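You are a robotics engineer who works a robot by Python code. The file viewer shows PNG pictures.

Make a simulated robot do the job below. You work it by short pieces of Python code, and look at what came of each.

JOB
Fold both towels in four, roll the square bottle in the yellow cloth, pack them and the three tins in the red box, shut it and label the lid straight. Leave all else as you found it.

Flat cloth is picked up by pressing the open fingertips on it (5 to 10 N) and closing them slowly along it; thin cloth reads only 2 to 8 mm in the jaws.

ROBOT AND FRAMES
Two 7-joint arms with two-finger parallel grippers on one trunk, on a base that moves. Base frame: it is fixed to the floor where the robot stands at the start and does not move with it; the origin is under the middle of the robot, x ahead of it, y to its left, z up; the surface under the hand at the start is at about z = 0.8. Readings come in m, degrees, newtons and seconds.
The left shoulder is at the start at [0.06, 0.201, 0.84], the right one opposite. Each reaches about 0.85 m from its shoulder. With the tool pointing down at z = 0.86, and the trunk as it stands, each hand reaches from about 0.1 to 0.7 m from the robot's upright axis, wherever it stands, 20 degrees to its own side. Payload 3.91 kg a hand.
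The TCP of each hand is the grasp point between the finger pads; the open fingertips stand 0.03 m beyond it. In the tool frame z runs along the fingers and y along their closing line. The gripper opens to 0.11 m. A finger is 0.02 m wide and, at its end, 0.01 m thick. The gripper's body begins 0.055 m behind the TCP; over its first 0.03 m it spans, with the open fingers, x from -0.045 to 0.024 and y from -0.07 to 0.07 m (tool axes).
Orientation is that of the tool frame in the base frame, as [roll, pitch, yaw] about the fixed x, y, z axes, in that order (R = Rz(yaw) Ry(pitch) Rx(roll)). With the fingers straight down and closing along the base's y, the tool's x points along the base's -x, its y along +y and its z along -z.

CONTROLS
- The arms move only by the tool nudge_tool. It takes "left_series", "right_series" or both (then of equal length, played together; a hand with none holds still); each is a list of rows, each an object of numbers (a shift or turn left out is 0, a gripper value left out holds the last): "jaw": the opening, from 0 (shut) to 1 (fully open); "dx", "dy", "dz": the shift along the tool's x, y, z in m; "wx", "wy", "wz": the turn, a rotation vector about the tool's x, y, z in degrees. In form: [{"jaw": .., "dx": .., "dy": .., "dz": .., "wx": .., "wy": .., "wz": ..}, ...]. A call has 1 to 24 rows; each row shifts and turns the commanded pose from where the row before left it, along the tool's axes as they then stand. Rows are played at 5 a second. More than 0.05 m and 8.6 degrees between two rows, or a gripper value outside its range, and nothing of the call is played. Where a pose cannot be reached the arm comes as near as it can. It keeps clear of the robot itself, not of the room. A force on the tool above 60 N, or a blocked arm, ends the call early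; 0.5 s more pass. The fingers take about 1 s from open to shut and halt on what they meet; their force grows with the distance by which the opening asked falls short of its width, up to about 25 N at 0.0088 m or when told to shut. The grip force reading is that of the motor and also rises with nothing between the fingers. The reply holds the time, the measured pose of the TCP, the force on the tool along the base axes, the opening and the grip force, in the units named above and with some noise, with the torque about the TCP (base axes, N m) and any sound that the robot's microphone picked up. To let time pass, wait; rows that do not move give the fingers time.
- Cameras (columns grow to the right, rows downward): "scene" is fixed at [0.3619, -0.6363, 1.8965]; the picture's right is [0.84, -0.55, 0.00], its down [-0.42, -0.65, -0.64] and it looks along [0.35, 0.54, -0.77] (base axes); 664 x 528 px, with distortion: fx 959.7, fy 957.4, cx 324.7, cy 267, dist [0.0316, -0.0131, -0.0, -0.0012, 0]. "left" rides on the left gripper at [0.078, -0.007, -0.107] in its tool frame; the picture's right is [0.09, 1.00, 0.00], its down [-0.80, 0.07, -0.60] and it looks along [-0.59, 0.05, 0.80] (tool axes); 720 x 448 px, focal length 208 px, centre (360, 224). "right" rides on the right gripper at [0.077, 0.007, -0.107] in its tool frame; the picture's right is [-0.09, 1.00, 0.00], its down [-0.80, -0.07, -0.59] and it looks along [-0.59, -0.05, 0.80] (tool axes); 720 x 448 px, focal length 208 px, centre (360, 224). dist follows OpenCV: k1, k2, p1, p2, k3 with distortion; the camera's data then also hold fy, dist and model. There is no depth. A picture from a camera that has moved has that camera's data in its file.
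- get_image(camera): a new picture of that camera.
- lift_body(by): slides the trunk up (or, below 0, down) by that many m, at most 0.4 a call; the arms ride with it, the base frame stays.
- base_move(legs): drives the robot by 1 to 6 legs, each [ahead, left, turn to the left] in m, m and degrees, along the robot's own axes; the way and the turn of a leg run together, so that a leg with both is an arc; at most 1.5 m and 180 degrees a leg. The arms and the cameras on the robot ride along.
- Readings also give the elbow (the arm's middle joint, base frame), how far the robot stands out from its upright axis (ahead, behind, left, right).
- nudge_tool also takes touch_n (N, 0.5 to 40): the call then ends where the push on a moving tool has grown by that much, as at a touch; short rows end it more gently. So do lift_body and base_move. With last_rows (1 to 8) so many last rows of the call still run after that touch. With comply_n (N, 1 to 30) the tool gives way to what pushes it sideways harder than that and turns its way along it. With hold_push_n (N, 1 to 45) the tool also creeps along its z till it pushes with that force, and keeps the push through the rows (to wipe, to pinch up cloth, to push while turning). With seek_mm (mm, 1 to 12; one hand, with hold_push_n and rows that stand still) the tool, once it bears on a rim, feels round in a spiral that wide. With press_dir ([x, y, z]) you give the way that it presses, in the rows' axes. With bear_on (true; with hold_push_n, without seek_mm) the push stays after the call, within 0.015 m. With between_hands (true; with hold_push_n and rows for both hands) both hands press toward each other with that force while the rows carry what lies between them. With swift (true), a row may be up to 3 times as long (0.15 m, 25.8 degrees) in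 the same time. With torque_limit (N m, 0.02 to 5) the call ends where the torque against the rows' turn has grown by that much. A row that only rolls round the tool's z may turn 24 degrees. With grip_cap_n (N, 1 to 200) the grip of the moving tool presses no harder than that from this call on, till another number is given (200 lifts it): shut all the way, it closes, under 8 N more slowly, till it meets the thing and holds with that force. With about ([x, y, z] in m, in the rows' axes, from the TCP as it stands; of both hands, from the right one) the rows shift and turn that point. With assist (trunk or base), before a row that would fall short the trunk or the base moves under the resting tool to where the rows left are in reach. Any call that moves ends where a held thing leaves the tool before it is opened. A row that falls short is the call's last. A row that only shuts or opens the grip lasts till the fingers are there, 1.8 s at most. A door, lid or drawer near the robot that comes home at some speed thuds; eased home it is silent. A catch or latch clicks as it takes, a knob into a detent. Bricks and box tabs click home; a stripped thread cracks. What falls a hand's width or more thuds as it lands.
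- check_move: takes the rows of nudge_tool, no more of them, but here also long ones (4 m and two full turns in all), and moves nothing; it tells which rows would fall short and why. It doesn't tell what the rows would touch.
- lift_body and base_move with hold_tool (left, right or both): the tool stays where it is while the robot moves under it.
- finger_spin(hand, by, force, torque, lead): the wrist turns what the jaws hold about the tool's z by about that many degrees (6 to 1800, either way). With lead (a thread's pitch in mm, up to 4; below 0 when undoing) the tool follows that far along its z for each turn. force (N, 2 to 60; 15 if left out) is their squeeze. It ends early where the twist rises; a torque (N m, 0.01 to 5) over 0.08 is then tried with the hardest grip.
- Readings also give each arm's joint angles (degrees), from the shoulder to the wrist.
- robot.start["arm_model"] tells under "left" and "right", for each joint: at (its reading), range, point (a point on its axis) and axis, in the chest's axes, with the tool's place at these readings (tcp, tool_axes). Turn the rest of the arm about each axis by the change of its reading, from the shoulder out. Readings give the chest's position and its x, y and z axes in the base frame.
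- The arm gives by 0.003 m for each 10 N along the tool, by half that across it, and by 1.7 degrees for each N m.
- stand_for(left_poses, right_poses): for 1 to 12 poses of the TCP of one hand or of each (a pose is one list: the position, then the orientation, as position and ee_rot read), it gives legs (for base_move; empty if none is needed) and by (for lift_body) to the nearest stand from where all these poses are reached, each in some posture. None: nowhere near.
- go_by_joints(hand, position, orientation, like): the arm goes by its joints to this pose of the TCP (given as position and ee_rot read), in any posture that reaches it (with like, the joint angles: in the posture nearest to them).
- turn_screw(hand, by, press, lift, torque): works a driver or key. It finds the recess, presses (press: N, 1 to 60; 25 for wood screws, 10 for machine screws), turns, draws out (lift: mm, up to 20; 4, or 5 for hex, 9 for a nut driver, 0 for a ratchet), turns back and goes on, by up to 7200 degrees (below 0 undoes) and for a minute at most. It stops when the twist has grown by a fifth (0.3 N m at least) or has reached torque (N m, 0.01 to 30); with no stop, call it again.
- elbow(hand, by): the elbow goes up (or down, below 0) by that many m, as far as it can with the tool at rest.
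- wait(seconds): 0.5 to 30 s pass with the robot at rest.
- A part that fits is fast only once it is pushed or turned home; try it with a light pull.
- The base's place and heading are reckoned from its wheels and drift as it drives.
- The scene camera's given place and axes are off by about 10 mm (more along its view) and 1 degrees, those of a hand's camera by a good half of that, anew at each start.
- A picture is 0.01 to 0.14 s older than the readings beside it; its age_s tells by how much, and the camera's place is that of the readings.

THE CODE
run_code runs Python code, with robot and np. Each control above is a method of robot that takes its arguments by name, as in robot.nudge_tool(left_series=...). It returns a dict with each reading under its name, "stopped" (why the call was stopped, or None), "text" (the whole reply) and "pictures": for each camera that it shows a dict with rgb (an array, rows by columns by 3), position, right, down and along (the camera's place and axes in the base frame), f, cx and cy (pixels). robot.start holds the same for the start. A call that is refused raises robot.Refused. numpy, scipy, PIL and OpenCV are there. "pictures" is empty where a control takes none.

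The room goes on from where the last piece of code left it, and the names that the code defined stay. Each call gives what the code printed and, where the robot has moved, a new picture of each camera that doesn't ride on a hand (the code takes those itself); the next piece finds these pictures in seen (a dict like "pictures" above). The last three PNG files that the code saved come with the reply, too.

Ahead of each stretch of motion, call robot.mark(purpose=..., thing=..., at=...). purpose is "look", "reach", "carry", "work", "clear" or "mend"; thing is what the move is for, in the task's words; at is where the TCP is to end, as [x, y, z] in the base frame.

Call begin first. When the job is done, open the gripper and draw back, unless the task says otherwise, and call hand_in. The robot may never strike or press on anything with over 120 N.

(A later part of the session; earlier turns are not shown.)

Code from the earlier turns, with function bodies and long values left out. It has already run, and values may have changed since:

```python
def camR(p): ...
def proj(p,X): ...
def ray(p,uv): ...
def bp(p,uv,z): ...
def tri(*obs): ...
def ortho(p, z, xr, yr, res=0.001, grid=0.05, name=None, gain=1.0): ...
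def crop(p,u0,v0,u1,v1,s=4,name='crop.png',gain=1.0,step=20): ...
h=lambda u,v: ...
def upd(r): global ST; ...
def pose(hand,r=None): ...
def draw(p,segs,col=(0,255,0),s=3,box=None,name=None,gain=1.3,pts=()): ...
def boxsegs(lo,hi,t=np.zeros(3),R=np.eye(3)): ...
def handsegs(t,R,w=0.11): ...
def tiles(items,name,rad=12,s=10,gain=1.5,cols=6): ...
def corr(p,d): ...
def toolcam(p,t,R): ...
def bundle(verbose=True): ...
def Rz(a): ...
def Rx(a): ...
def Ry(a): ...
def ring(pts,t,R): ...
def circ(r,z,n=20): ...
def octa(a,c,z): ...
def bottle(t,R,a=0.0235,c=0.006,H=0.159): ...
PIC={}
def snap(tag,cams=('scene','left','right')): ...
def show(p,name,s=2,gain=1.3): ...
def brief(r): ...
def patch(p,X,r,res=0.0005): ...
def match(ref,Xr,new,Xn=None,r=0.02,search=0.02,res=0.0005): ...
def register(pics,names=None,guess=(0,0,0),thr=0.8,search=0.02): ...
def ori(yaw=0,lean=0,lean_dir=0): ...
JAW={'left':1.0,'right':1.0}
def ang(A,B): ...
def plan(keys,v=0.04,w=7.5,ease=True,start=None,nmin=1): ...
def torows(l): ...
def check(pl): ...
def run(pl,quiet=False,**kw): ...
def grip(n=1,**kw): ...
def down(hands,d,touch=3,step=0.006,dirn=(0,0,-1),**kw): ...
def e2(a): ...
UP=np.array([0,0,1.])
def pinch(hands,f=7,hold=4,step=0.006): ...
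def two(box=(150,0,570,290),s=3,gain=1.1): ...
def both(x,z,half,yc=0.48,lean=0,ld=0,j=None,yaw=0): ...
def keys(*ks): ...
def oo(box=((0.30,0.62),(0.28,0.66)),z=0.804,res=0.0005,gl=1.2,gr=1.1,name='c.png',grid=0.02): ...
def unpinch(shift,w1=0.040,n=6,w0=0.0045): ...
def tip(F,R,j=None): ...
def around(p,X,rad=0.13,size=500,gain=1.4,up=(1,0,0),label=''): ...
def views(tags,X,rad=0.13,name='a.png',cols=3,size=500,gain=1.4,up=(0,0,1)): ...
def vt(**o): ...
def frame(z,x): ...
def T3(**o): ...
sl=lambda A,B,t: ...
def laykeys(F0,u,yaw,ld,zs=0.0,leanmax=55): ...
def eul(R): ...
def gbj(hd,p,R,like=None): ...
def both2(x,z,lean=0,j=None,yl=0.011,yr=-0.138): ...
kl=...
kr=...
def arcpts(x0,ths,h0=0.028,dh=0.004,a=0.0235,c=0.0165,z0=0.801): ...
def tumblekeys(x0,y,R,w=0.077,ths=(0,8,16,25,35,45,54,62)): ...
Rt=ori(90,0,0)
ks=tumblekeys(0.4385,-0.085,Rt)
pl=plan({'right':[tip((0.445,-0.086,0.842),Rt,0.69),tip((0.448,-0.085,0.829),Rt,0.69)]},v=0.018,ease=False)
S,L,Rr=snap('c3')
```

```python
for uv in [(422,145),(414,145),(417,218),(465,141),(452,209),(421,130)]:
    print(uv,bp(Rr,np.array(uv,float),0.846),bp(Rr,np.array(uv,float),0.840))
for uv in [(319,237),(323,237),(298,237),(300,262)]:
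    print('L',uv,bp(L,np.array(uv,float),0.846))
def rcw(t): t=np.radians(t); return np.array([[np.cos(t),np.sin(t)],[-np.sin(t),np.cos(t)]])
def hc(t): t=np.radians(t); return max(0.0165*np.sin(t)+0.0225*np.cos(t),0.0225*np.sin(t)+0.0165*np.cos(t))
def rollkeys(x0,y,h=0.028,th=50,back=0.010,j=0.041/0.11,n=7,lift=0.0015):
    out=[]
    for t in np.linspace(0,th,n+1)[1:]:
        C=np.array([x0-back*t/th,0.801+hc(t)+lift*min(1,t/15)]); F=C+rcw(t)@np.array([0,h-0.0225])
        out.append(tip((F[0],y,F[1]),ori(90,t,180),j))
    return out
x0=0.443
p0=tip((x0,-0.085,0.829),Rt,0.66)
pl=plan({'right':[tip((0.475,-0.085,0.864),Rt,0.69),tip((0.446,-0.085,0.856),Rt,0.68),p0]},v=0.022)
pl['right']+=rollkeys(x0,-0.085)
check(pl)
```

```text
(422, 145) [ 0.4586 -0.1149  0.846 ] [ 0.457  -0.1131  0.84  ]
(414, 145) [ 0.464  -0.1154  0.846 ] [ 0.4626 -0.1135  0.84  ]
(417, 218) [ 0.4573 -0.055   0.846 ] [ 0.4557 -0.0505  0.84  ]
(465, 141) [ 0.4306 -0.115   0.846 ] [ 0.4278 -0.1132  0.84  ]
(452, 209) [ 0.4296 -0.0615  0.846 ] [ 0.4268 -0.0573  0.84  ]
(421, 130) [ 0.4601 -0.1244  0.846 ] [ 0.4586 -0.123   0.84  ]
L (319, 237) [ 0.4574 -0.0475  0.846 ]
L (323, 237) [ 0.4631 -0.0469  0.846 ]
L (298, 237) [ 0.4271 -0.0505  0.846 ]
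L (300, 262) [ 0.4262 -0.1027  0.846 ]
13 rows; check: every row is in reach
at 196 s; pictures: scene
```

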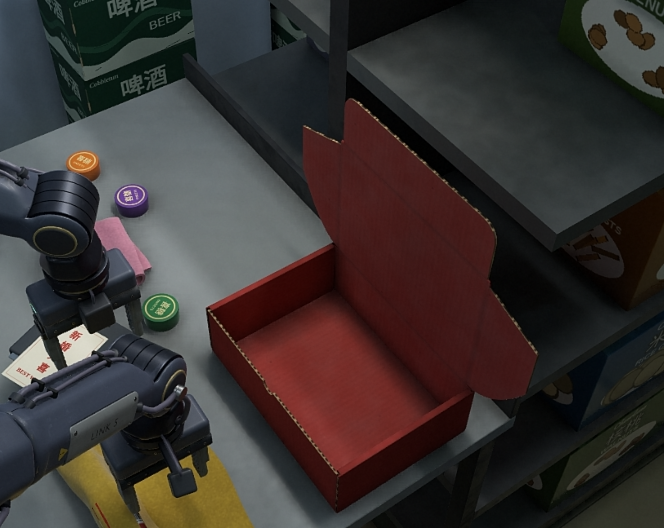

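```python
x0=0.4435; Rt=ori(90.5,0,0)
robot.mark(purpose='work',thing='square bottle in the yellow cloth',at=[0.46,-0.085,0.853])
p0=tip((x0,-0.085,0.829),Rt,0.68)
pl=plan({'right':[tip((0.475,-0.085,0.864),Rt,0.7),tip((0.447,-0.085,0.856),Rt,0.72),p0]},v=0.022)
r=run(pl,quiet=True)
r=grip(3,right=0.041/0.11)
S,L,Rr=snap('c4')
crop(L,230,110,490,300,s=4,name='a.png',gain=1.2); crop(Rr,220,0,500,280,s=4,name='b.png',gain=1.3)
```

```text
t 199.6 stopped: None
  left [0.505  0.0755 0.9749] [-180.     0.    90.8] F [0.1 0.6 0.2] w 0.0863 g 0.0 q [-28  41  -5  79 -16  69 -57]
  right [ 0.4427 -0.0848  0.8587] [180.   -0.1 -89.8] F [-0.9 -0.8  2.8] w 0.046 g 12.0 q [-10  38   4 106 -31  46 -54]
   right joints allow a turn about the tool's z of: [300.0, -140.0] | trunk travel left (down, up): [-0.463, 0.127] | robot x, y, heading: [0.0025, 0.0432, -0.3] | chest position: [0.0007, 0.0425, 1.0187]
at 200 s; pictures: scene, a.png, b.png
```

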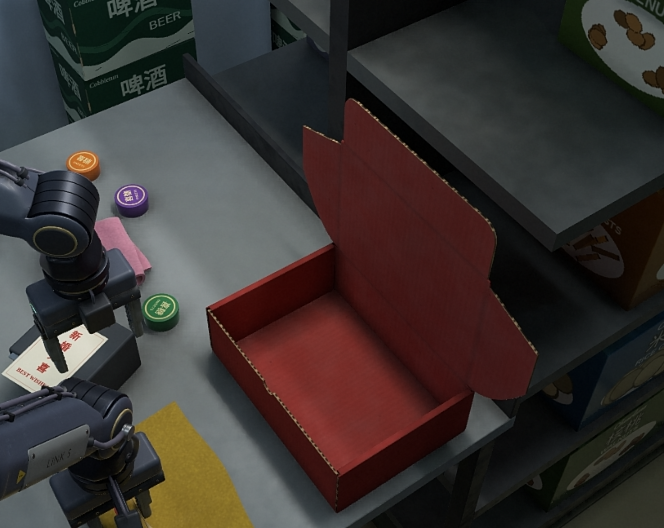

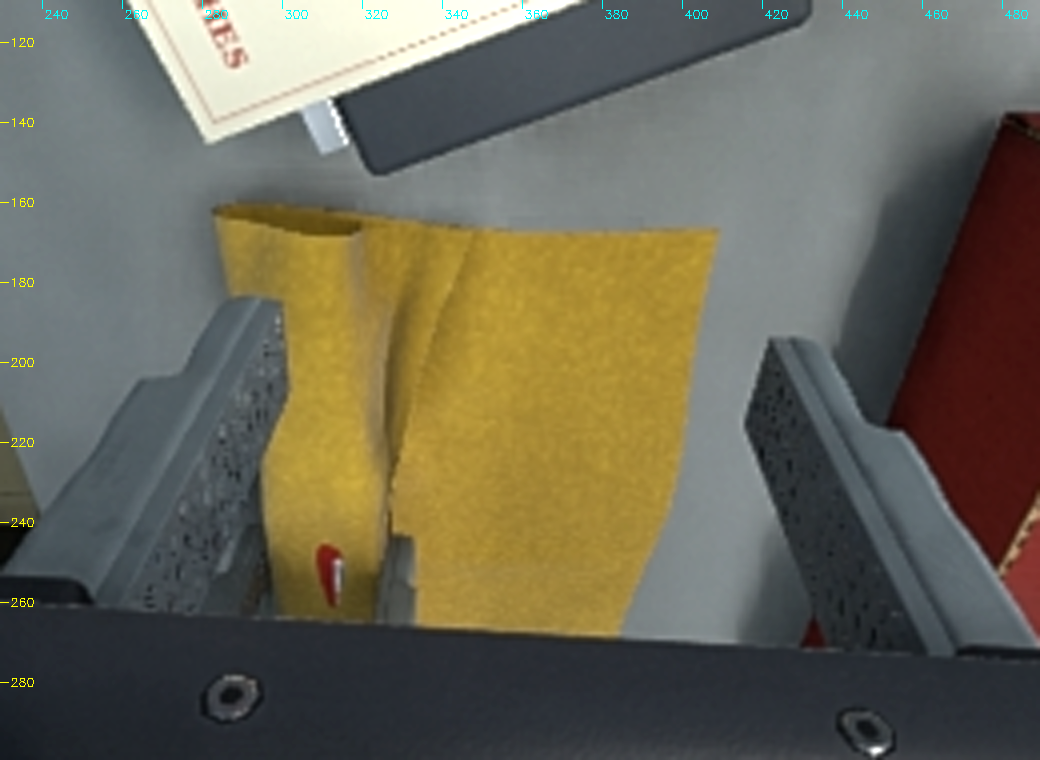

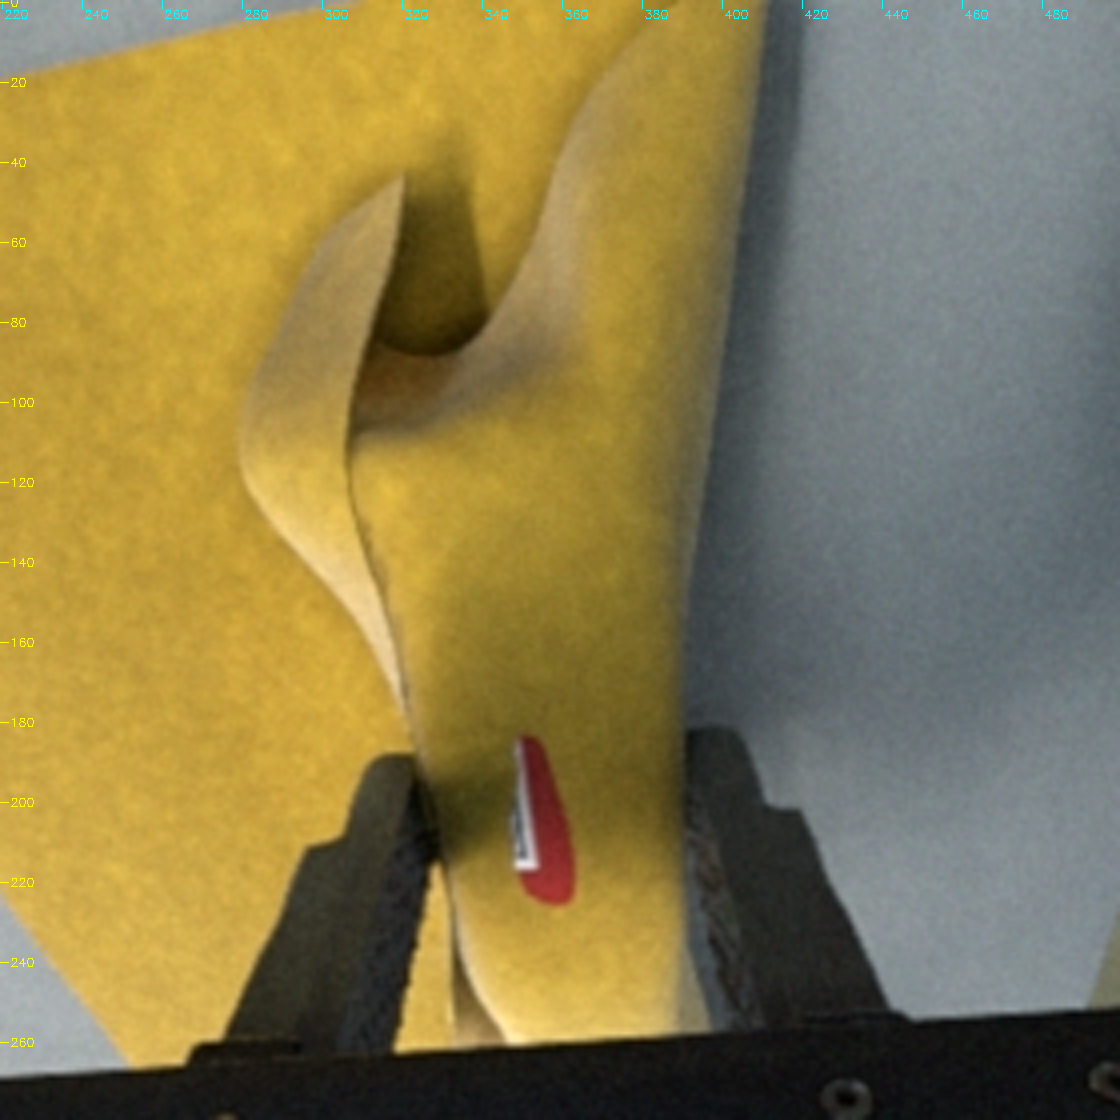

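```python
pl={'right':[pose('right')+(JAW['right'],)]+rollkeys(0.443,-0.085)}
r=run(pl)
S,L,Rr=snap('c5')
crop(L,230,110,490,300,s=4,name='a.png',gain=1.2); crop(Rr,220,0,500,280,s=4,name='b.png',gain=1.3)
```

```text
t 201.5 stopped: None
  left [0.5051 0.0756 0.9749] [-180.     0.    90.8] F [0.4 0.5 0.3] w 0.0863 g 0.0 q [-28  41  -5  80 -16  69 -57]
  right [ 0.4601 -0.0847  0.8529] [130.3   0.1 -90. ] F [-0.5  0.2 -2.9] w 0.0458 g 12.0 q [ -3  67   7  60 -13 105 -69]
   right joints allow a turn about the tool's z of: [280.0, -120.0] | trunk travel left (down, up): [-0.463, 0.127] | robot x, y, heading: [0.0025, 0.0432, -0.3] | chest position: [0.0013, 0.0425, 1.0186]
  miss right [-0.1  0.3 -0.3] 0.3
at 202 s; pictures: scene, a.png, b.png
```

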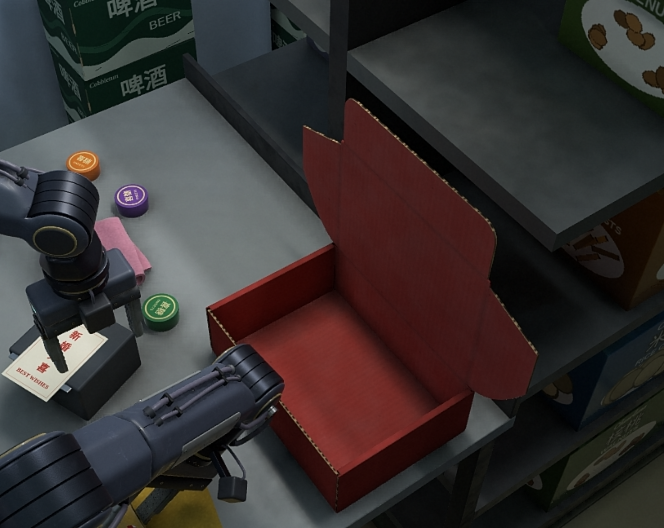

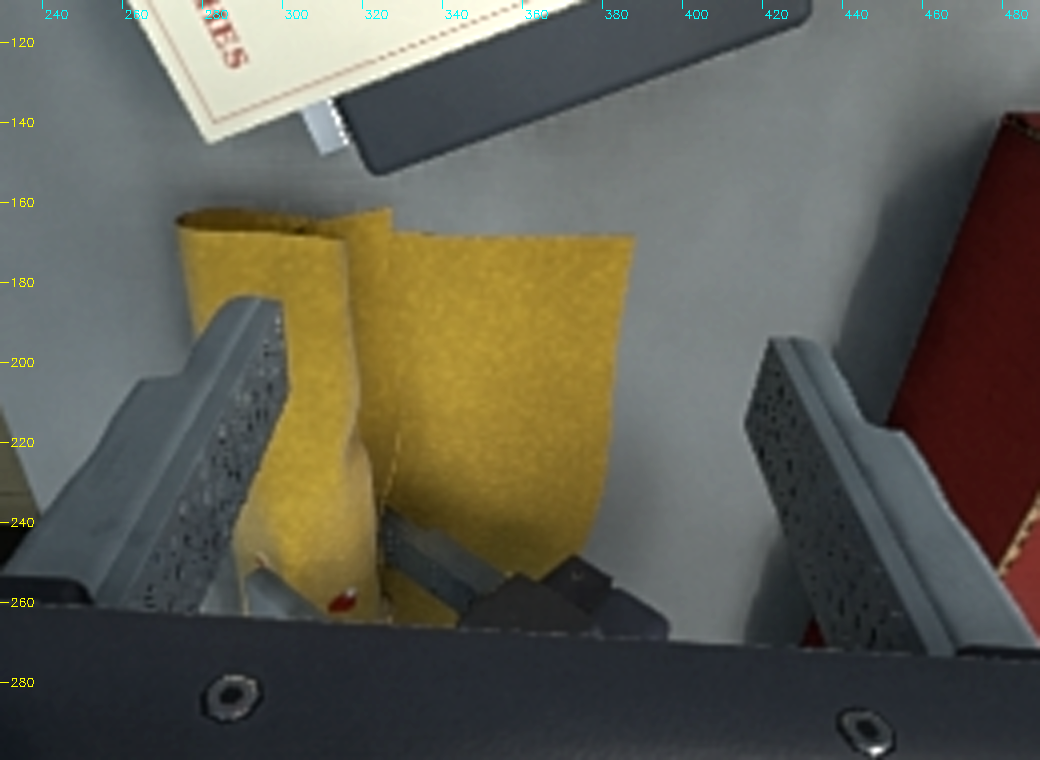

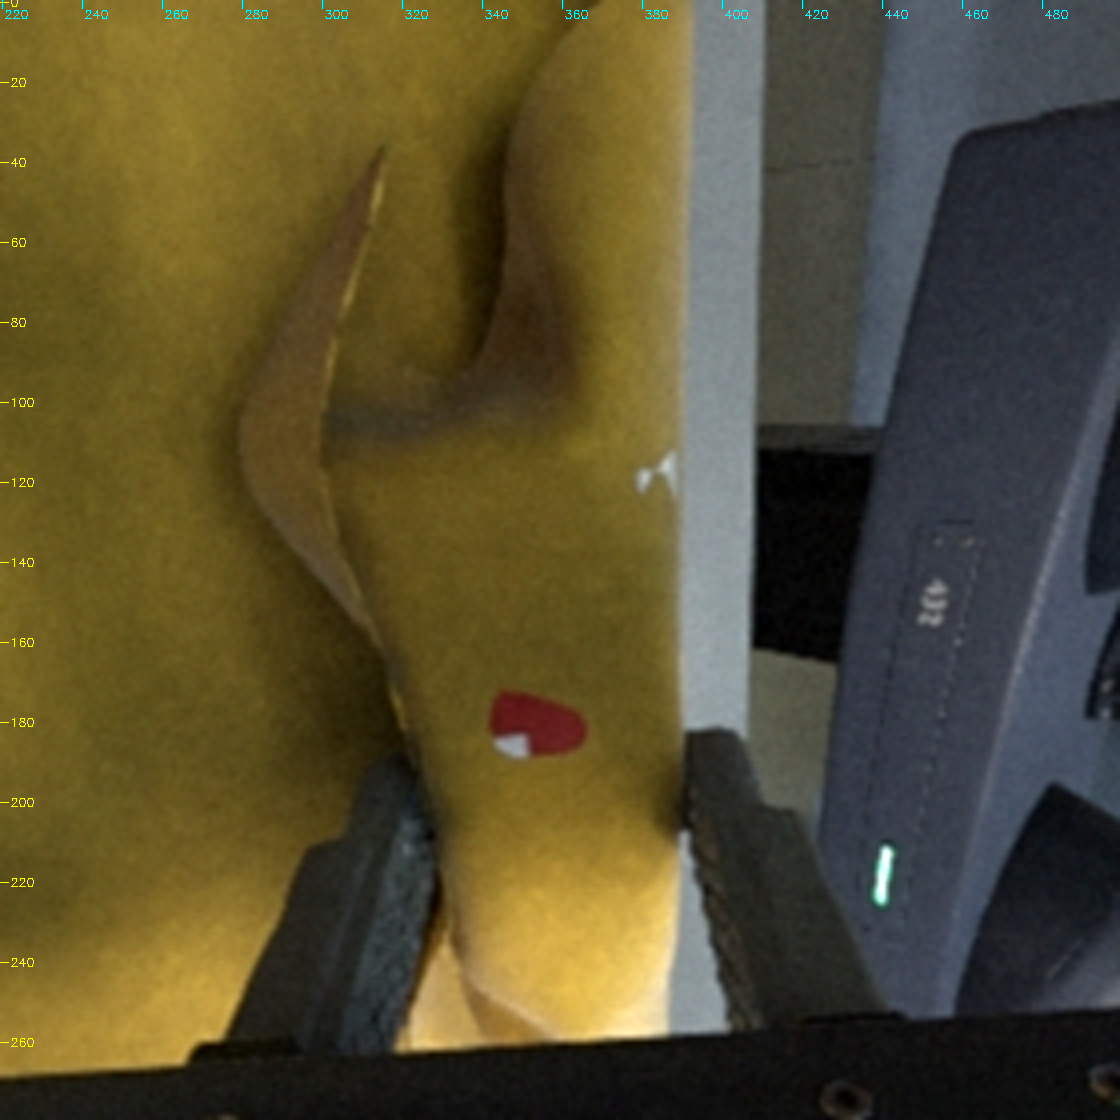

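```python
def nearkey(x,z,lean,w,y,jl=None):
    R=ori(90,lean,180); c=np.array([np.cos(np.radians(lean)),-np.sin(np.radians(lean))])
    F=np.array([x,z])+c*w/2
    return tip((F[0],y,F[1]),R,(jl if jl else w)/0.11)
def overkeys(xc,y):
    return [nearkey(xc-0.0140,0.8545,50,0.056,y),nearkey(xc-0.0140,0.8545,50,0.056,y),nearkey(xc-0.0165,0.8525,43,0.058,y,0.064),
            nearkey(xc-0.0175,0.850,35,0.064,y,0.070),nearkey(xc-0.014,0.848,27,0.069,y,0.074),nearkey(xc-0.008,0.8475,19,0.073,y,0.077),
            nearkey(xc-0.002,0.848,11,0.076,y,0.078),nearkey(xc+0.004,0.849,4,0.078,y),nearkey(xc+0.007,0.851,0,0.078,y)]
pl={'right':[pose('right')+(JAW['right'],)]+overkeys(0.433,-0.085)}
r=run(pl)
S,L,Rr=snap('c6')
crop(L,230,110,490,300,s=4,name='a.png',gain=1.2); crop(Rr,220,0,500,280,s=4,name='b.png',gain=1.3)
```

```text
t 203.8 stopped: None
  left [0.5052 0.0756 0.9748] [-179.9    0.    90.8] F [0.  0.2 0.5] w 0.0863 g 0.0 q [-28  41  -5  79 -16  69 -57]
  right [ 0.4796 -0.0851  0.8809] [179.7   0.  -89.9] F [-0.2 -0.1  0.5] w 0.0768 g 0.0 q [ -9  39   5  97 -29  53 -58]
   right joints allow a turn about the tool's z of: [300.0, -130.0] | trunk travel left (down, up): [-0.463, 0.127] | robot x, y, heading: [0.0025, 0.0432, -0.3] | chest position: [0.0008, 0.0425, 1.0186]
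  miss right [ 0.6 -0.1 -0.1] 0.3
at 204 s; pictures: scene, a.png, b.png
```

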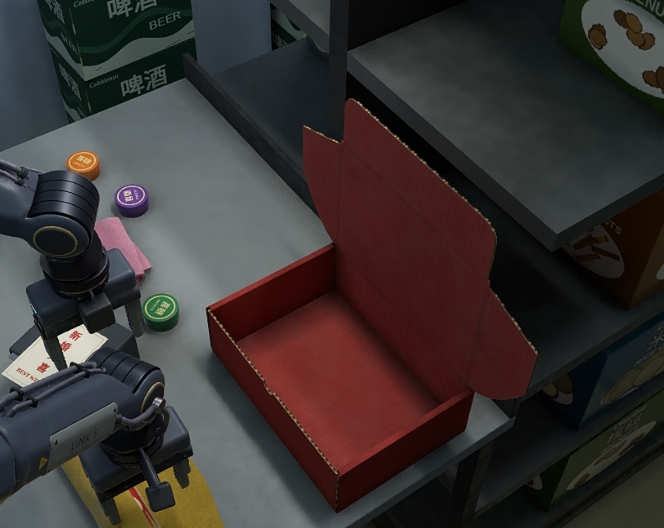

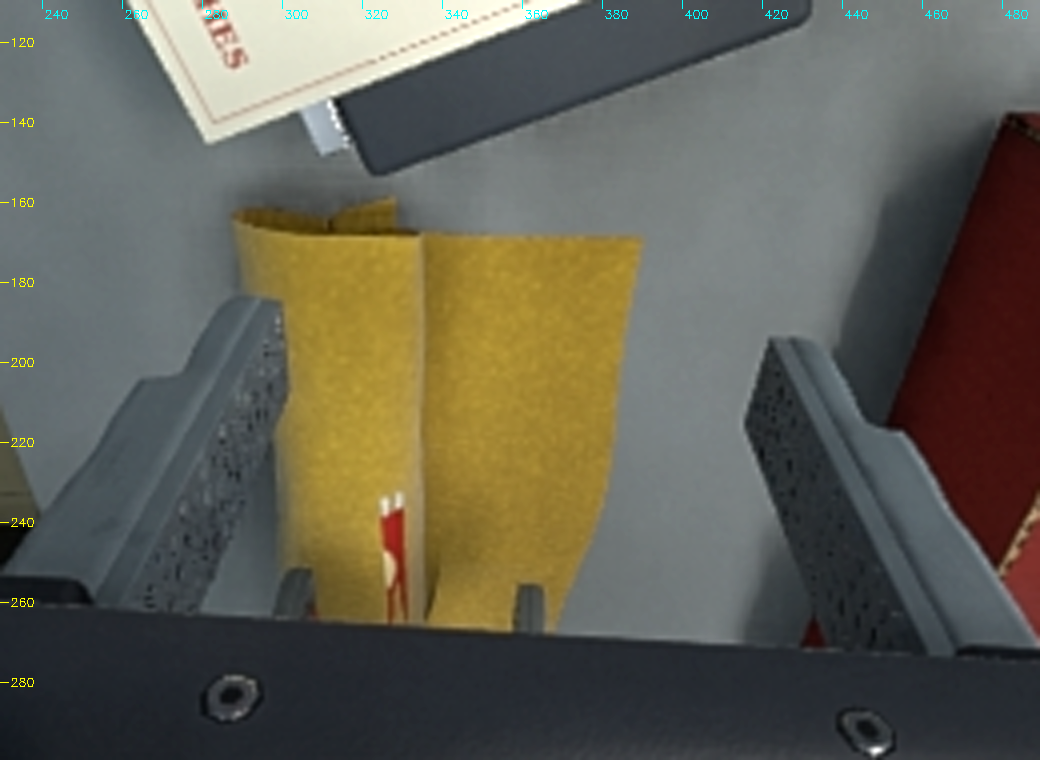

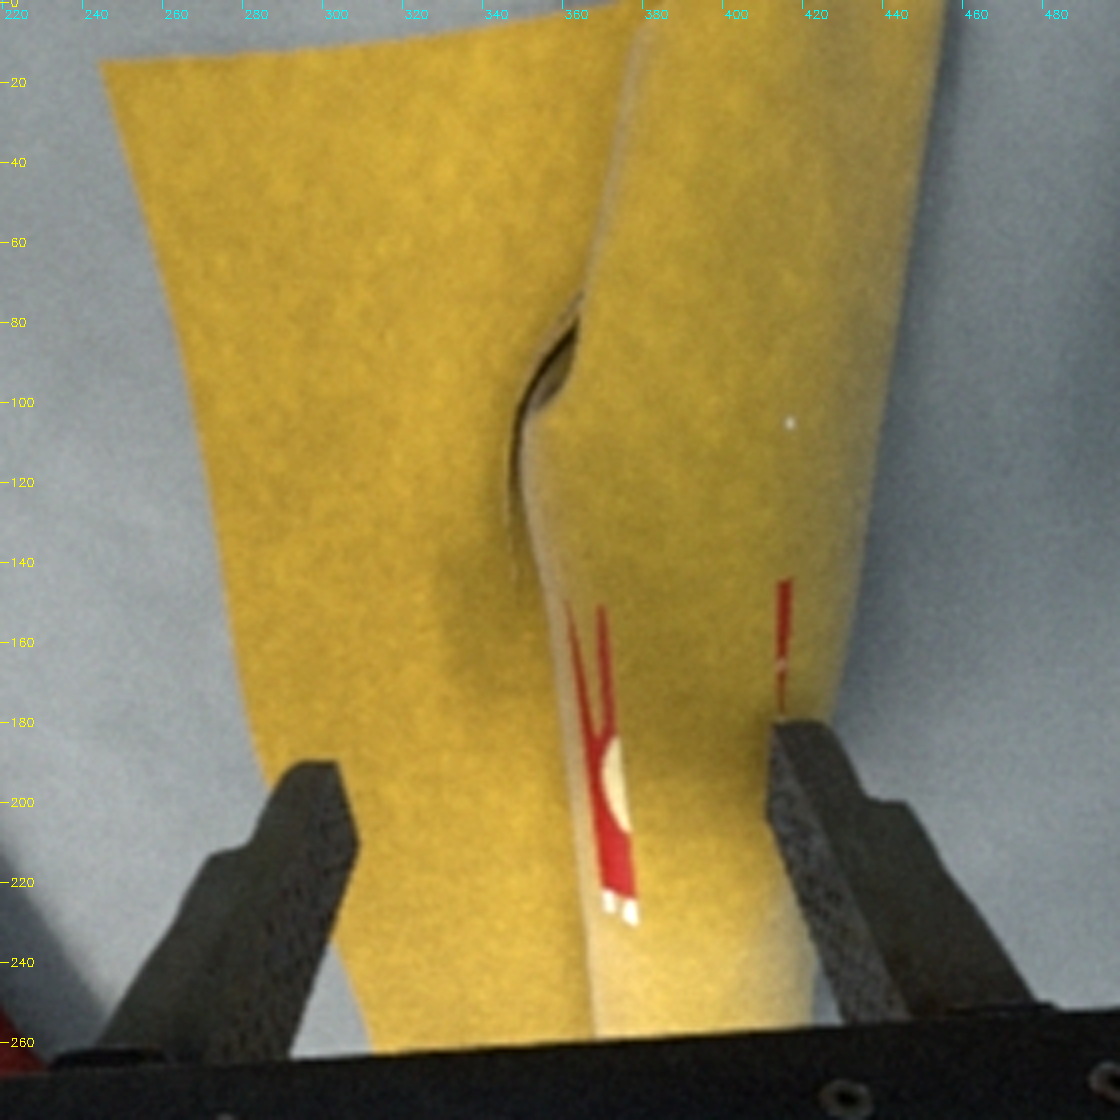

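```python
for uv in [(415.5,146),(415,176),(370,152),(377,226),(362,152),(371,224),(417,105)]:
    print(uv,bp(Rr,np.array(uv,float),0.847),bp(Rr,np.array(uv,float),0.841))
for uv in [(245,15),(270,120),(284,185),(312,260)]: print('tail',bp(Rr,np.array(uv,float),0.801))
for uv in [(390,169),(381,232),(369,266)]: print('tailL',bp(L,np.array(uv,float),0.801))
for uv in [(325,236),(329,236)]: print('L',bp(L,np.array(uv,float),0.847))
```

```text
(415.5, 146) [ 0.4394 -0.1159  0.847 ] [ 0.4379 -0.1139  0.841 ]
(415, 176) [ 0.4382 -0.0948  0.847 ] [ 0.4368 -0.092   0.841 ]
(370, 152) [ 0.4691 -0.1147  0.847 ] [ 0.469  -0.1127  0.841 ]
(377, 226) [ 0.467  -0.0523  0.847 ] [ 0.4667 -0.0476  0.841 ]
(362, 152) [ 0.4744 -0.1151  0.847 ] [ 0.4745 -0.1132  0.841 ]
(371, 224) [ 0.4719 -0.0549  0.847 ] [ 0.4719 -0.0503  0.841 ]
(417, 105) [ 0.4402 -0.1394  0.847 ] [ 0.4388 -0.1385  0.841 ]
tail [ 0.5415 -0.1924  0.801 ]
tail [ 0.5468 -0.1324  0.801 ]
tail [ 0.5534 -0.0752  0.801 ]
tail [0.5503 0.0309 0.801 ]
tailL [0.5494 0.0465 0.801 ]
tailL [ 0.5545 -0.0646  0.801 ]
tailL [ 0.5446 -0.1502  0.801 ]
L [ 0.4663 -0.0438  0.847 ]
L [ 0.472  -0.0432  0.847 ]
at 204 s; pictures: none, as the robot has not moved
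```

```python
def quarter(x0,y=-0.085,yaw=91.0,back=0.010):
    Rt=ori(yaw,0,0); p,_=pose('right')
    pl=plan({'right':[tip((x0+0.004,y,0.852),Rt,0.66),tip((x0,y,0.829),Rt,0.62)]},v=0.02,ease=False)
    run(pl,quiet=True)
    r=grip(2,right=0.0415/0.11)
    w=r['right_grip_width']
    if not(0.043<w<0.053 and r['right_grasp_force']>7): print('unexpected grip'); return r
    pl={'right':[pose('right')+(JAW['right'],)]+rollkeys(x0,y,back=back,j=0.0415/0.11)+overkeys(x0-back,y)}
    return run(pl)
robot.mark(purpose='work',thing='square bottle in the yellow cloth',at=[0.489,-0.085,0.881])
r=quarter(0.453)
S,L,Rr=snap('c7')
crop(L,230,110,490,300,s=4,name='a.png',gain=1.2); crop(Rr,220,0,500,280,s=4,name='b.png',gain=1.3)
```

```text
t 206.4 stopped: None
  left [0.5051 0.0756 0.9748] [-180.     0.    90.8] F [-0.2  0.4  0. ] w 0.0863 g 0.2 q [-28  41  -5  79 -16  69 -57]
  right [ 0.453  -0.0849  0.8594] [-179.8    0.   -89. ] F [-0.7 -0.7  2.9] w 0.0457 g 12.3 q [-10  39   4 104 -31  47 -55]
   right joints allow a turn about the tool's z of: [300.0, -140.0] | trunk travel left (down, up): [-0.463, 0.127] | robot x, y, heading: [0.0025, 0.0432, -0.3] | chest position: [0.0006, 0.0425, 1.0187]
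t 210.1 stopped: None
  left [0.5051 0.0756 0.9749] [-179.9    0.    90.8] F [0.  0.3 0. ] w 0.0863 g 0.0 q [-28  41  -5  79 -16  69 -57]
  right [ 0.4895 -0.0849  0.8807] [-179.9    0.   -89.8] F [-0.3  0.   0.4] w 0.077 g 0.2 q [ -9  40   5  95 -29  53 -58]
   right joints allow a turn about the tool's z of: [300.0, -130.0] | trunk travel left (down, up): [-0.463, 0.127] | robot x, y, heading: [0.0025, 0.0432, -0.3] | chest position: [0.0007, 0.0425, 1.0186]
  miss right [ 0.5  0.1 -0.3] 0.2
at 210 s; pictures: scene, a.png, b.png
```

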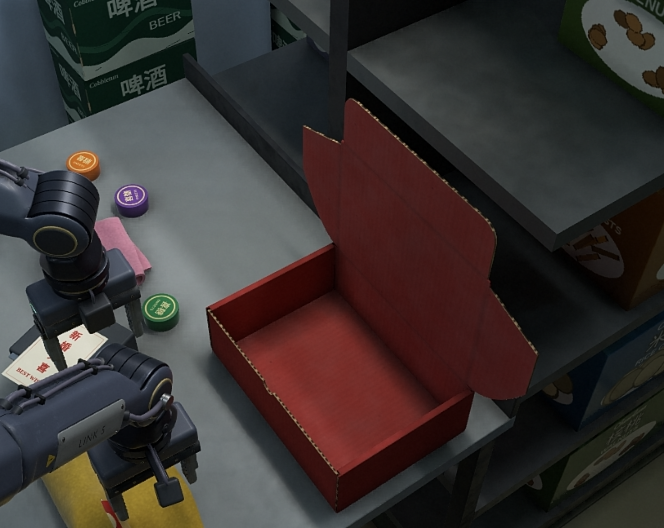

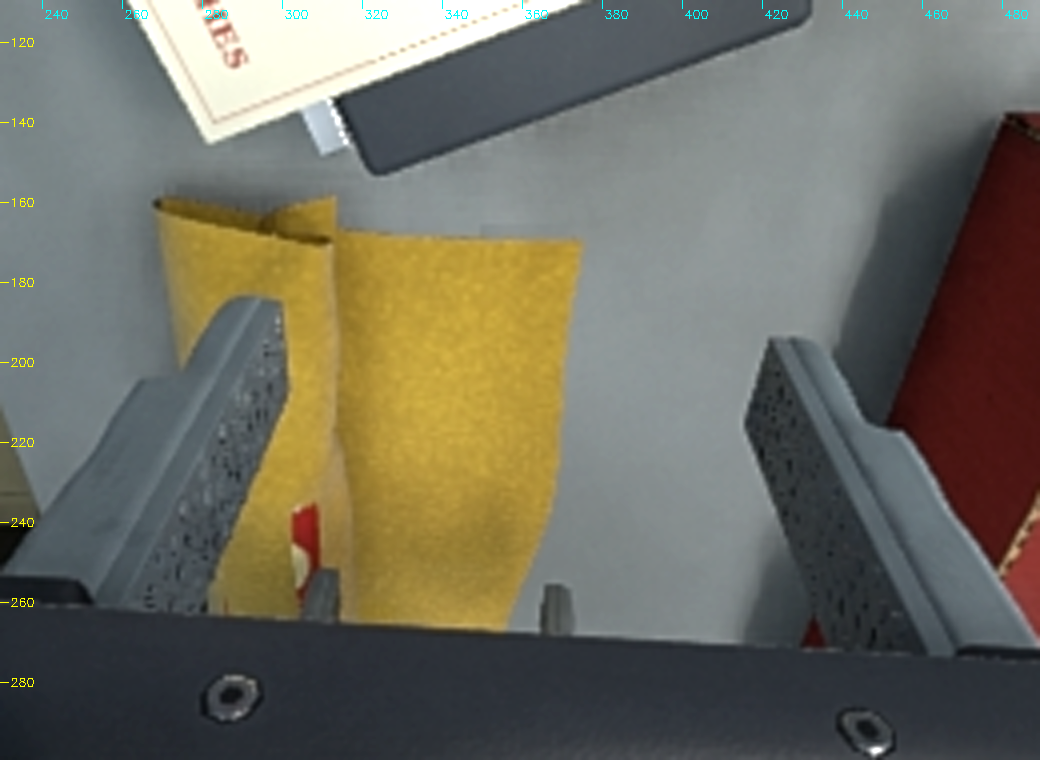

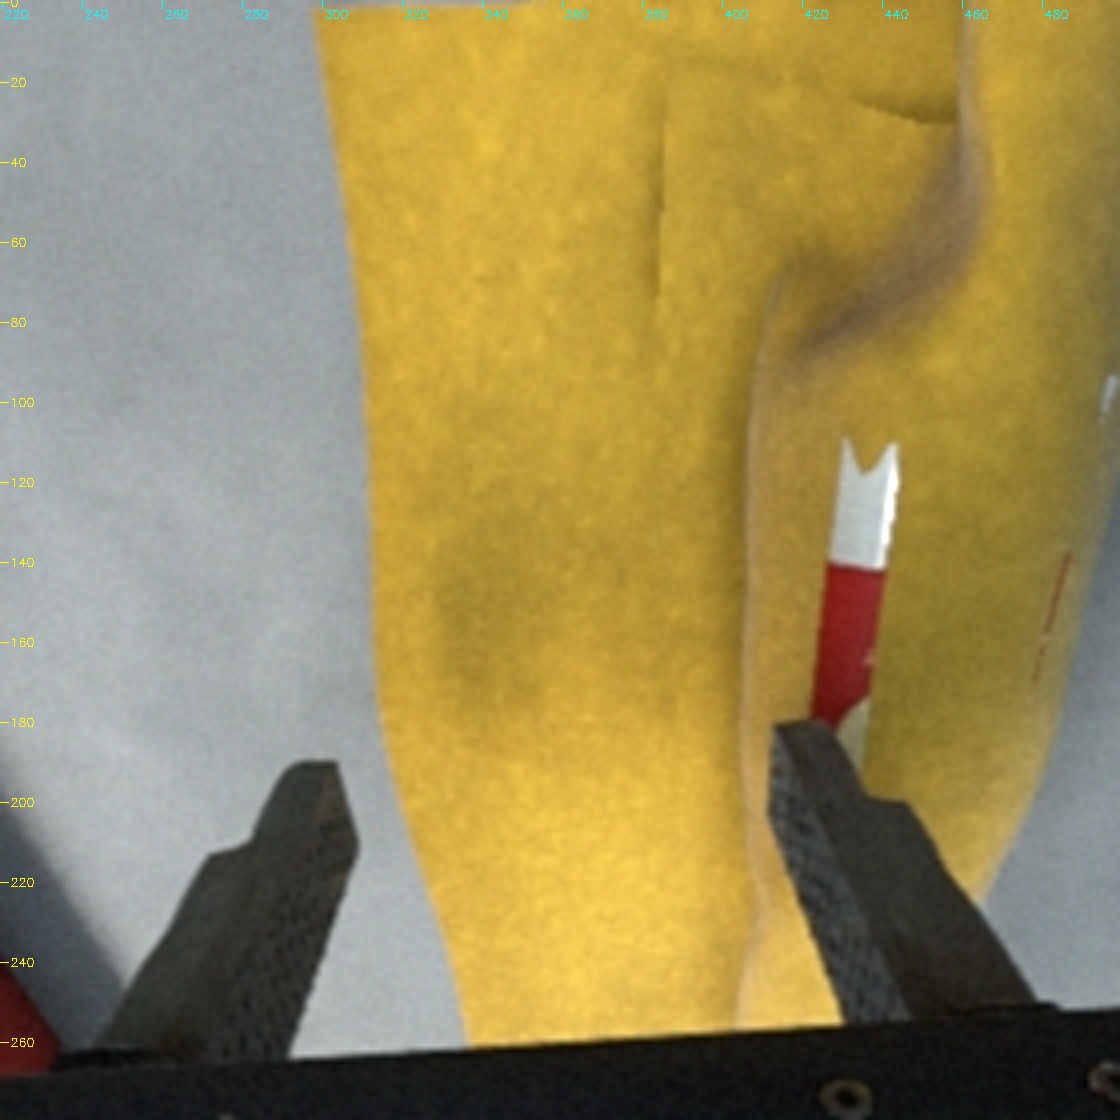

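```python
for uv in [(441,142),(427,141),(436,190),(486,138),(478,168),(497,97),(443,111)]:
    print(uv,bp(Rr,np.array(uv,float),0.847),bp(Rr,np.array(uv,float),0.841))
for uv in [(298,3),(312,120),(316,185),(336,260)]: print('tail',bp(Rr,np.array(uv,float),0.801))
for uv in [(375,170),(368,232),(356,266)]: print('tailL',bp(L,np.array(uv,float),0.801))
for uv in [(302.5,237),(308.5,236)]: print('L',bp(L,np.array(uv,float),0.847))
def outkeys(k,th):
    p,R,_=k; z=R[:,2]; c=np.array([np.cos(np.radians(th)),0,-np.sin(np.radians(th))])
    j=0.053/0.11
    a=p-c*0.0015-UP*0.001
    return [(a,R,j),(a,R,j),(a-z*0.006,R,j),(a-z*0.015,R,j),(a-z*0.025,R,j)]
x0=0.421
pl=plan({'right':[tip((x0+0.02,-0.085,0.860),Rt,0.68),tip((x0+0.002,-0.085,0.852),Rt,0.66),tip((x0,-0.085,0.829),Rt,0.62)]},v=0.02,ease=False)
pl['right']+=rollkeys(x0,-0.085,th=60,back=-0.004,n=8); pl['right']+=outkeys(pl['right'][-1],60)
r=check(pl)
```

```text
(441, 142) [ 0.4335 -0.117   0.847 ] [ 0.4314 -0.1151  0.841 ]
(427, 141) [ 0.4425 -0.1184  0.847 ] [ 0.4408 -0.1166  0.841 ]
(436, 190) [ 0.4321 -0.0824  0.847 ] [ 0.43  -0.079  0.841]
(486, 138) [ 0.4055 -0.117   0.847 ] [ 0.4022 -0.1151  0.841 ]
(478, 168) [ 0.4055 -0.0971  0.847 ] [ 0.4022 -0.0944  0.841 ]
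(497, 97) [ 0.4055 -0.1394  0.847 ] [ 0.4022 -0.1385  0.841 ]
(443, 111) [ 0.435  -0.1348  0.847 ] [ 0.4329 -0.1337  0.841 ]
tail [ 0.5173 -0.1942  0.801 ]
tail [ 0.5236 -0.129   0.801 ]
tail [ 0.5327 -0.072   0.801 ]
tail [0.5298 0.0342 0.801 ]
tailL [0.529 0.043 0.801]
tailL [ 0.5325 -0.0669  0.801 ]
tailL [ 0.5195 -0.1528  0.801 ]
L [ 0.4339 -0.0489  0.847 ]
L [ 0.4426 -0.0462  0.847 ]
18 rows; check: right hand would fall short: row 16, 17, 18 (row 16: joint 6 at its end (1 is at the shoulder); short by 0.005 m and 0.0 degrees; no clear posture reaches the last pose from here; it does with the base 0.1 m ahead and 0.0 to the left; it does with the tool turned by [0.0, -15.0, 0.0] degrees about the base axes; with assist the robot looks for a place from which the rows are in reach)
at 210 s; pictures: scene
```

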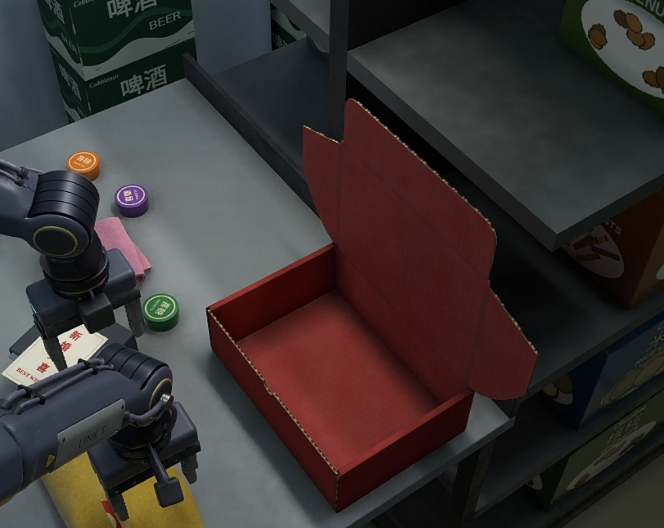

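```python
def quarter2(x0,xc,y=-0.085,yaw=90.5,th=60,dry=False,over=True):
    Rt=ori(yaw,0,0); h=0.029
    ks=[tip((x0+0.02,y,0.861),Rt,0.66)] if over else []
    pl=plan({'right':ks+[tip((x0+0.002,y,0.852),Rt,0.64),tip((x0,y,0.801+h),Rt,0.60)]},v=0.022,ease=False)
    rk=rollkeys(x0,y,h=h,th=th,back=x0-xc,n=8,j=0.0415/0.11,lift=0.002)
    ok=outkeys(rk[-1],th)
    ok[-2]=(ok[-2][0],ori(90,th-1,180),ok[-2][2]); ok[-1]=(ok[-1][0]+UP*0.002,ori(90,th-4,180),0.056/0.11)
    F=ok[-1][0]+0.03*ok[-1][1][:,2]
    up=plan({'right':[tip((F[0]+0.012,y,F[2]+0.012),ori(90,36,180),0.58),tip((xc+0.030,y,0.868),ori(90,14,180),0.64),tip((xc+0.022,y,0.866),ori(90,0,180),0.66)]},start={'right':ok[-1]},w=8,ease=False)['right'][1:]
    if dry:
        pl['right']+=rk+ok+up; return check(pl)
    run(pl,quiet=True)
    r=grip(2,right=0.0415/0.11)
    if not(0.043<r['right_grip_width']<0.053 and r['right_grasp_force']>7): print('unexpected grip'); return r
    r=run({'right':[pose('right')+(JAW['right'],)]+rk})
    snap('q')
    return run({'right':[rk[-1]]+ok+up})
r=quarter2(0.420,0.402,dry=True)
```

```text
25 rows; check: every row is in reach
at 210 s; pictures: scene
```

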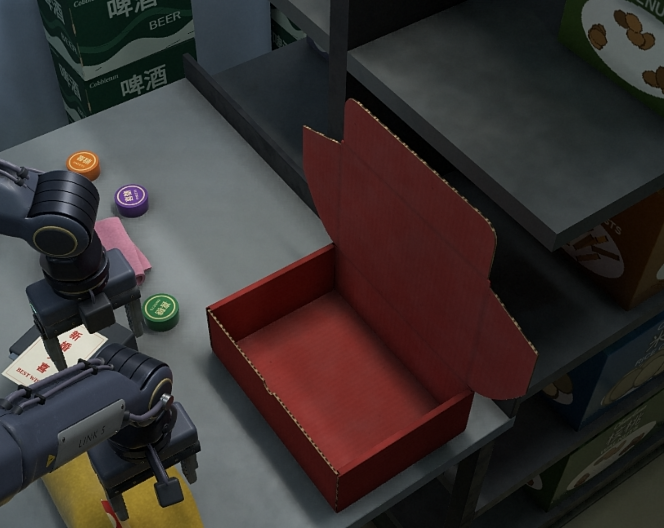

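```python
robot.mark(purpose='mend',thing='square bottle in the yellow cloth',at=[0.424,-0.085,0.896])
r=quarter2(0.420,0.402)
S,L,Rr=snap('c8')
crop(L,200,110,460,300,s=4,name='a.png',gain=1.2); crop(Rr,220,0,500,280,s=4,name='b.png',gain=1.3)
```

```text
t 212.8 stopped: None
  left [0.5051 0.0757 0.9748] [-180.     0.    90.8] F [0.  0.5 0.7] w 0.0863 g 0.0 q [-28  41  -5  79 -16  69 -57]
  right [ 0.4194 -0.0851  0.8601] [180.    0.1 -89.8] F [-0.2  0.4  1.8] w 0.0456 g 10.8 q [-11  35   4 111 -32  44 -51]
   right joints allow a turn about the tool's z of: [300.0, -140.0] | trunk travel left (down, up): [-0.463, 0.127] | robot x, y, heading: [0.0025, 0.0432, -0.3] | chest position: [0.0006, 0.0426, 1.0187]
t 214.3 stopped: stopped in row 6 (right hand): the held thing left the tool; the commanded pose is now the measured one
  left [0.5055 0.0756 0.9746] [-180.     0.    90.8] F [-0.3  0.4  0. ] w 0.0863 g 0.1 q [-28  41  -5  80 -16  69 -57]
  right [ 0.4326 -0.0848  0.8577] [138.6  -0.1 -89.8] F [-0.2  0.   0.6] w 0.041 g 0.0 q [ -3  58   8  76 -15  92 -67]
   right joints allow a turn about the tool's z of: [290.0, -130.0] | trunk travel left (down, up): [-0.463, 0.127] | robot x, y, heading: [0.0025, 0.0432, -0.3] | chest position: [0.0014, 0.0426, 1.0187] | stopped in row 6 (right hand): the held thing left the tool; the commanded pose is now the measured one
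  miss right [-1.   0.2  8.7] 18.6
t 217.8 stopped: None
  left [0.5052 0.0755 0.9748] [-179.9    0.    90.8] F [0.1 0.5 0. ] w 0.0863 g 0.0 q [-28  41  -5  79 -16  69 -57]
  right [ 0.4079 -0.0851  0.8996] [-161.2   -0.2  -90. ] F [-0.4 -0.2  0.3] w 0.0731 g 0.0 q [-22  24  -3 125 -52  30 -29]
   right joints allow a turn about the tool's z of: [310.0, -150.0] | trunk travel left (down, up): [-0.463, 0.127] | robot x, y, heading: [0.0025, 0.0432, -0.3] | chest position: [0.0004, 0.0425, 1.0186]
  miss right [-16.1  -0.1   3.6] 18.8
at 218 s; pictures: scene, a.png, b.png
```

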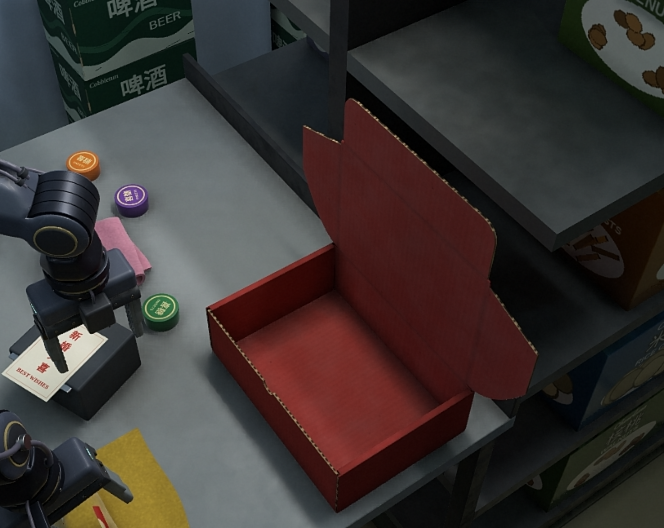

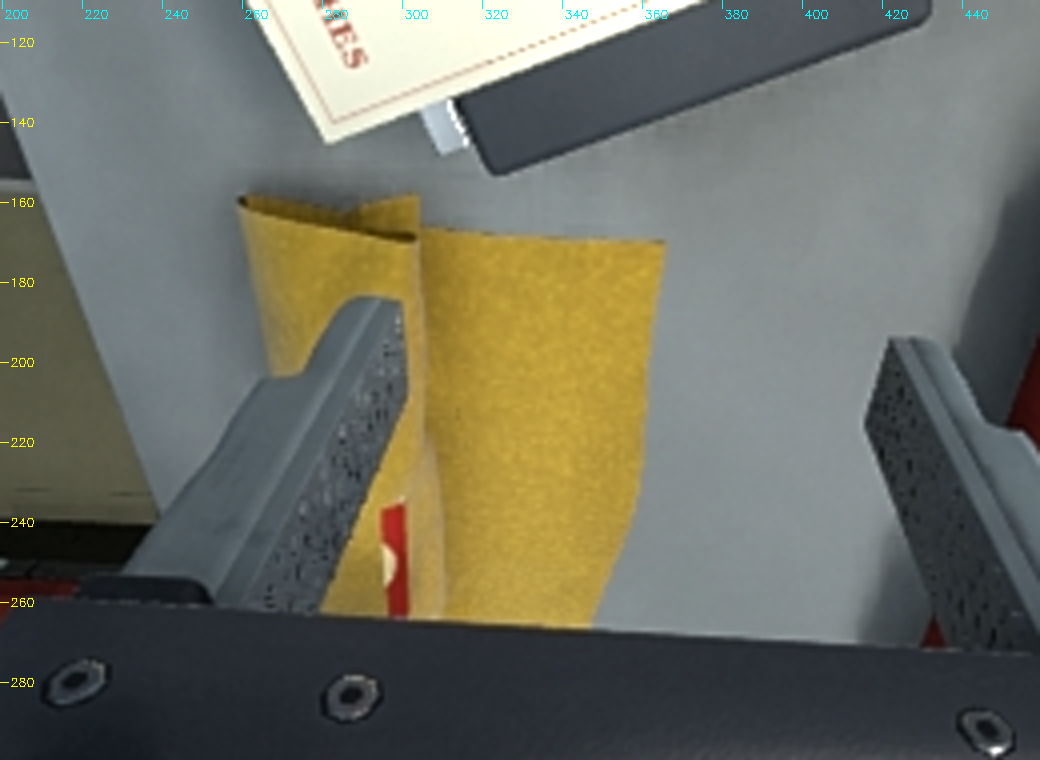

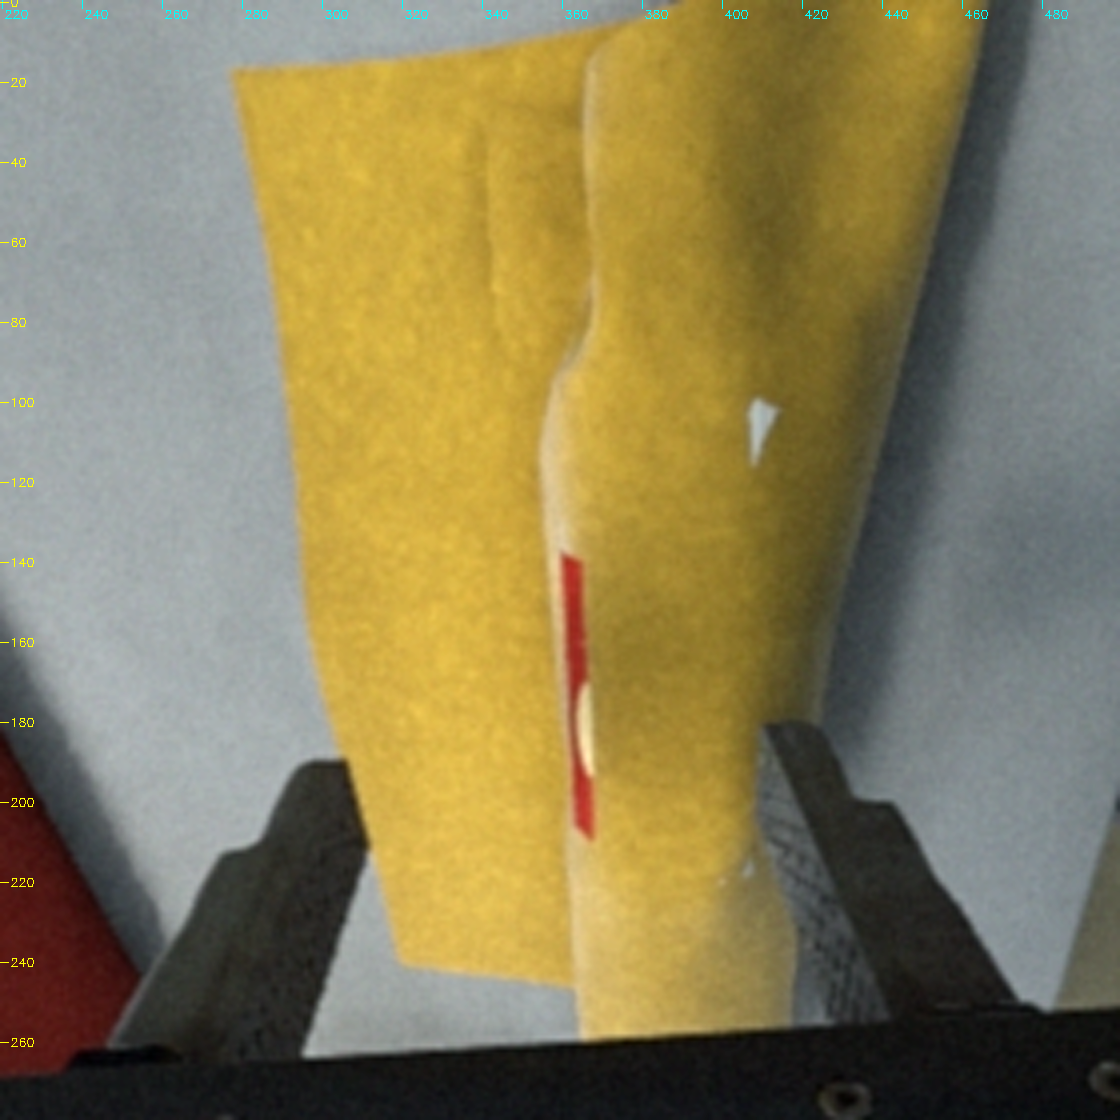

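```python
for uv in [(365,140),(360,138),(368,209),(363,207),(408,101)]:
    print(uv,bp(Rr,np.array(uv,float),0.847),bp(Rr,np.array(uv,float),0.841))
for uv in [(278,18),(294,120),(304,185),(320,240)]: print('tail',bp(Rr,np.array(uv,float),0.801))
for uv in [(295,237),(300.5,236)]: print('L',bp(L,np.array(uv,float),0.847))
crop(PIC['qR'],220,0,500,280,s=4,name='b.png',gain=1.3); crop(PIC['qL'],200,110,460,300,s=4,name='a.png',gain=1.2)
```

```text
(365, 140) [ 0.418  -0.1172  0.847 ] [ 0.42   -0.1154  0.841 ]
(360, 138) [ 0.4217 -0.1186  0.847 ] [ 0.4239 -0.1169  0.841 ]
(368, 209) [ 0.4199 -0.0569  0.847 ] [ 0.422  -0.0528  0.841 ]
(363, 207) [ 0.4245 -0.0585  0.847 ] [ 0.4268 -0.0544  0.841 ]
(408, 101) [ 0.3882 -0.1404  0.847 ] [ 0.389  -0.1397  0.841 ]
tail [ 0.4982 -0.196   0.801 ]
tail [ 0.5075 -0.1232  0.801 ]
tail [ 0.5172 -0.0503  0.801 ]
tail [0.5158 0.04   0.801 ]
L [ 0.4232 -0.0499  0.847 ]
L [ 0.4312 -0.0472  0.847 ]
at 218 s; pictures: b.png, a.png
```

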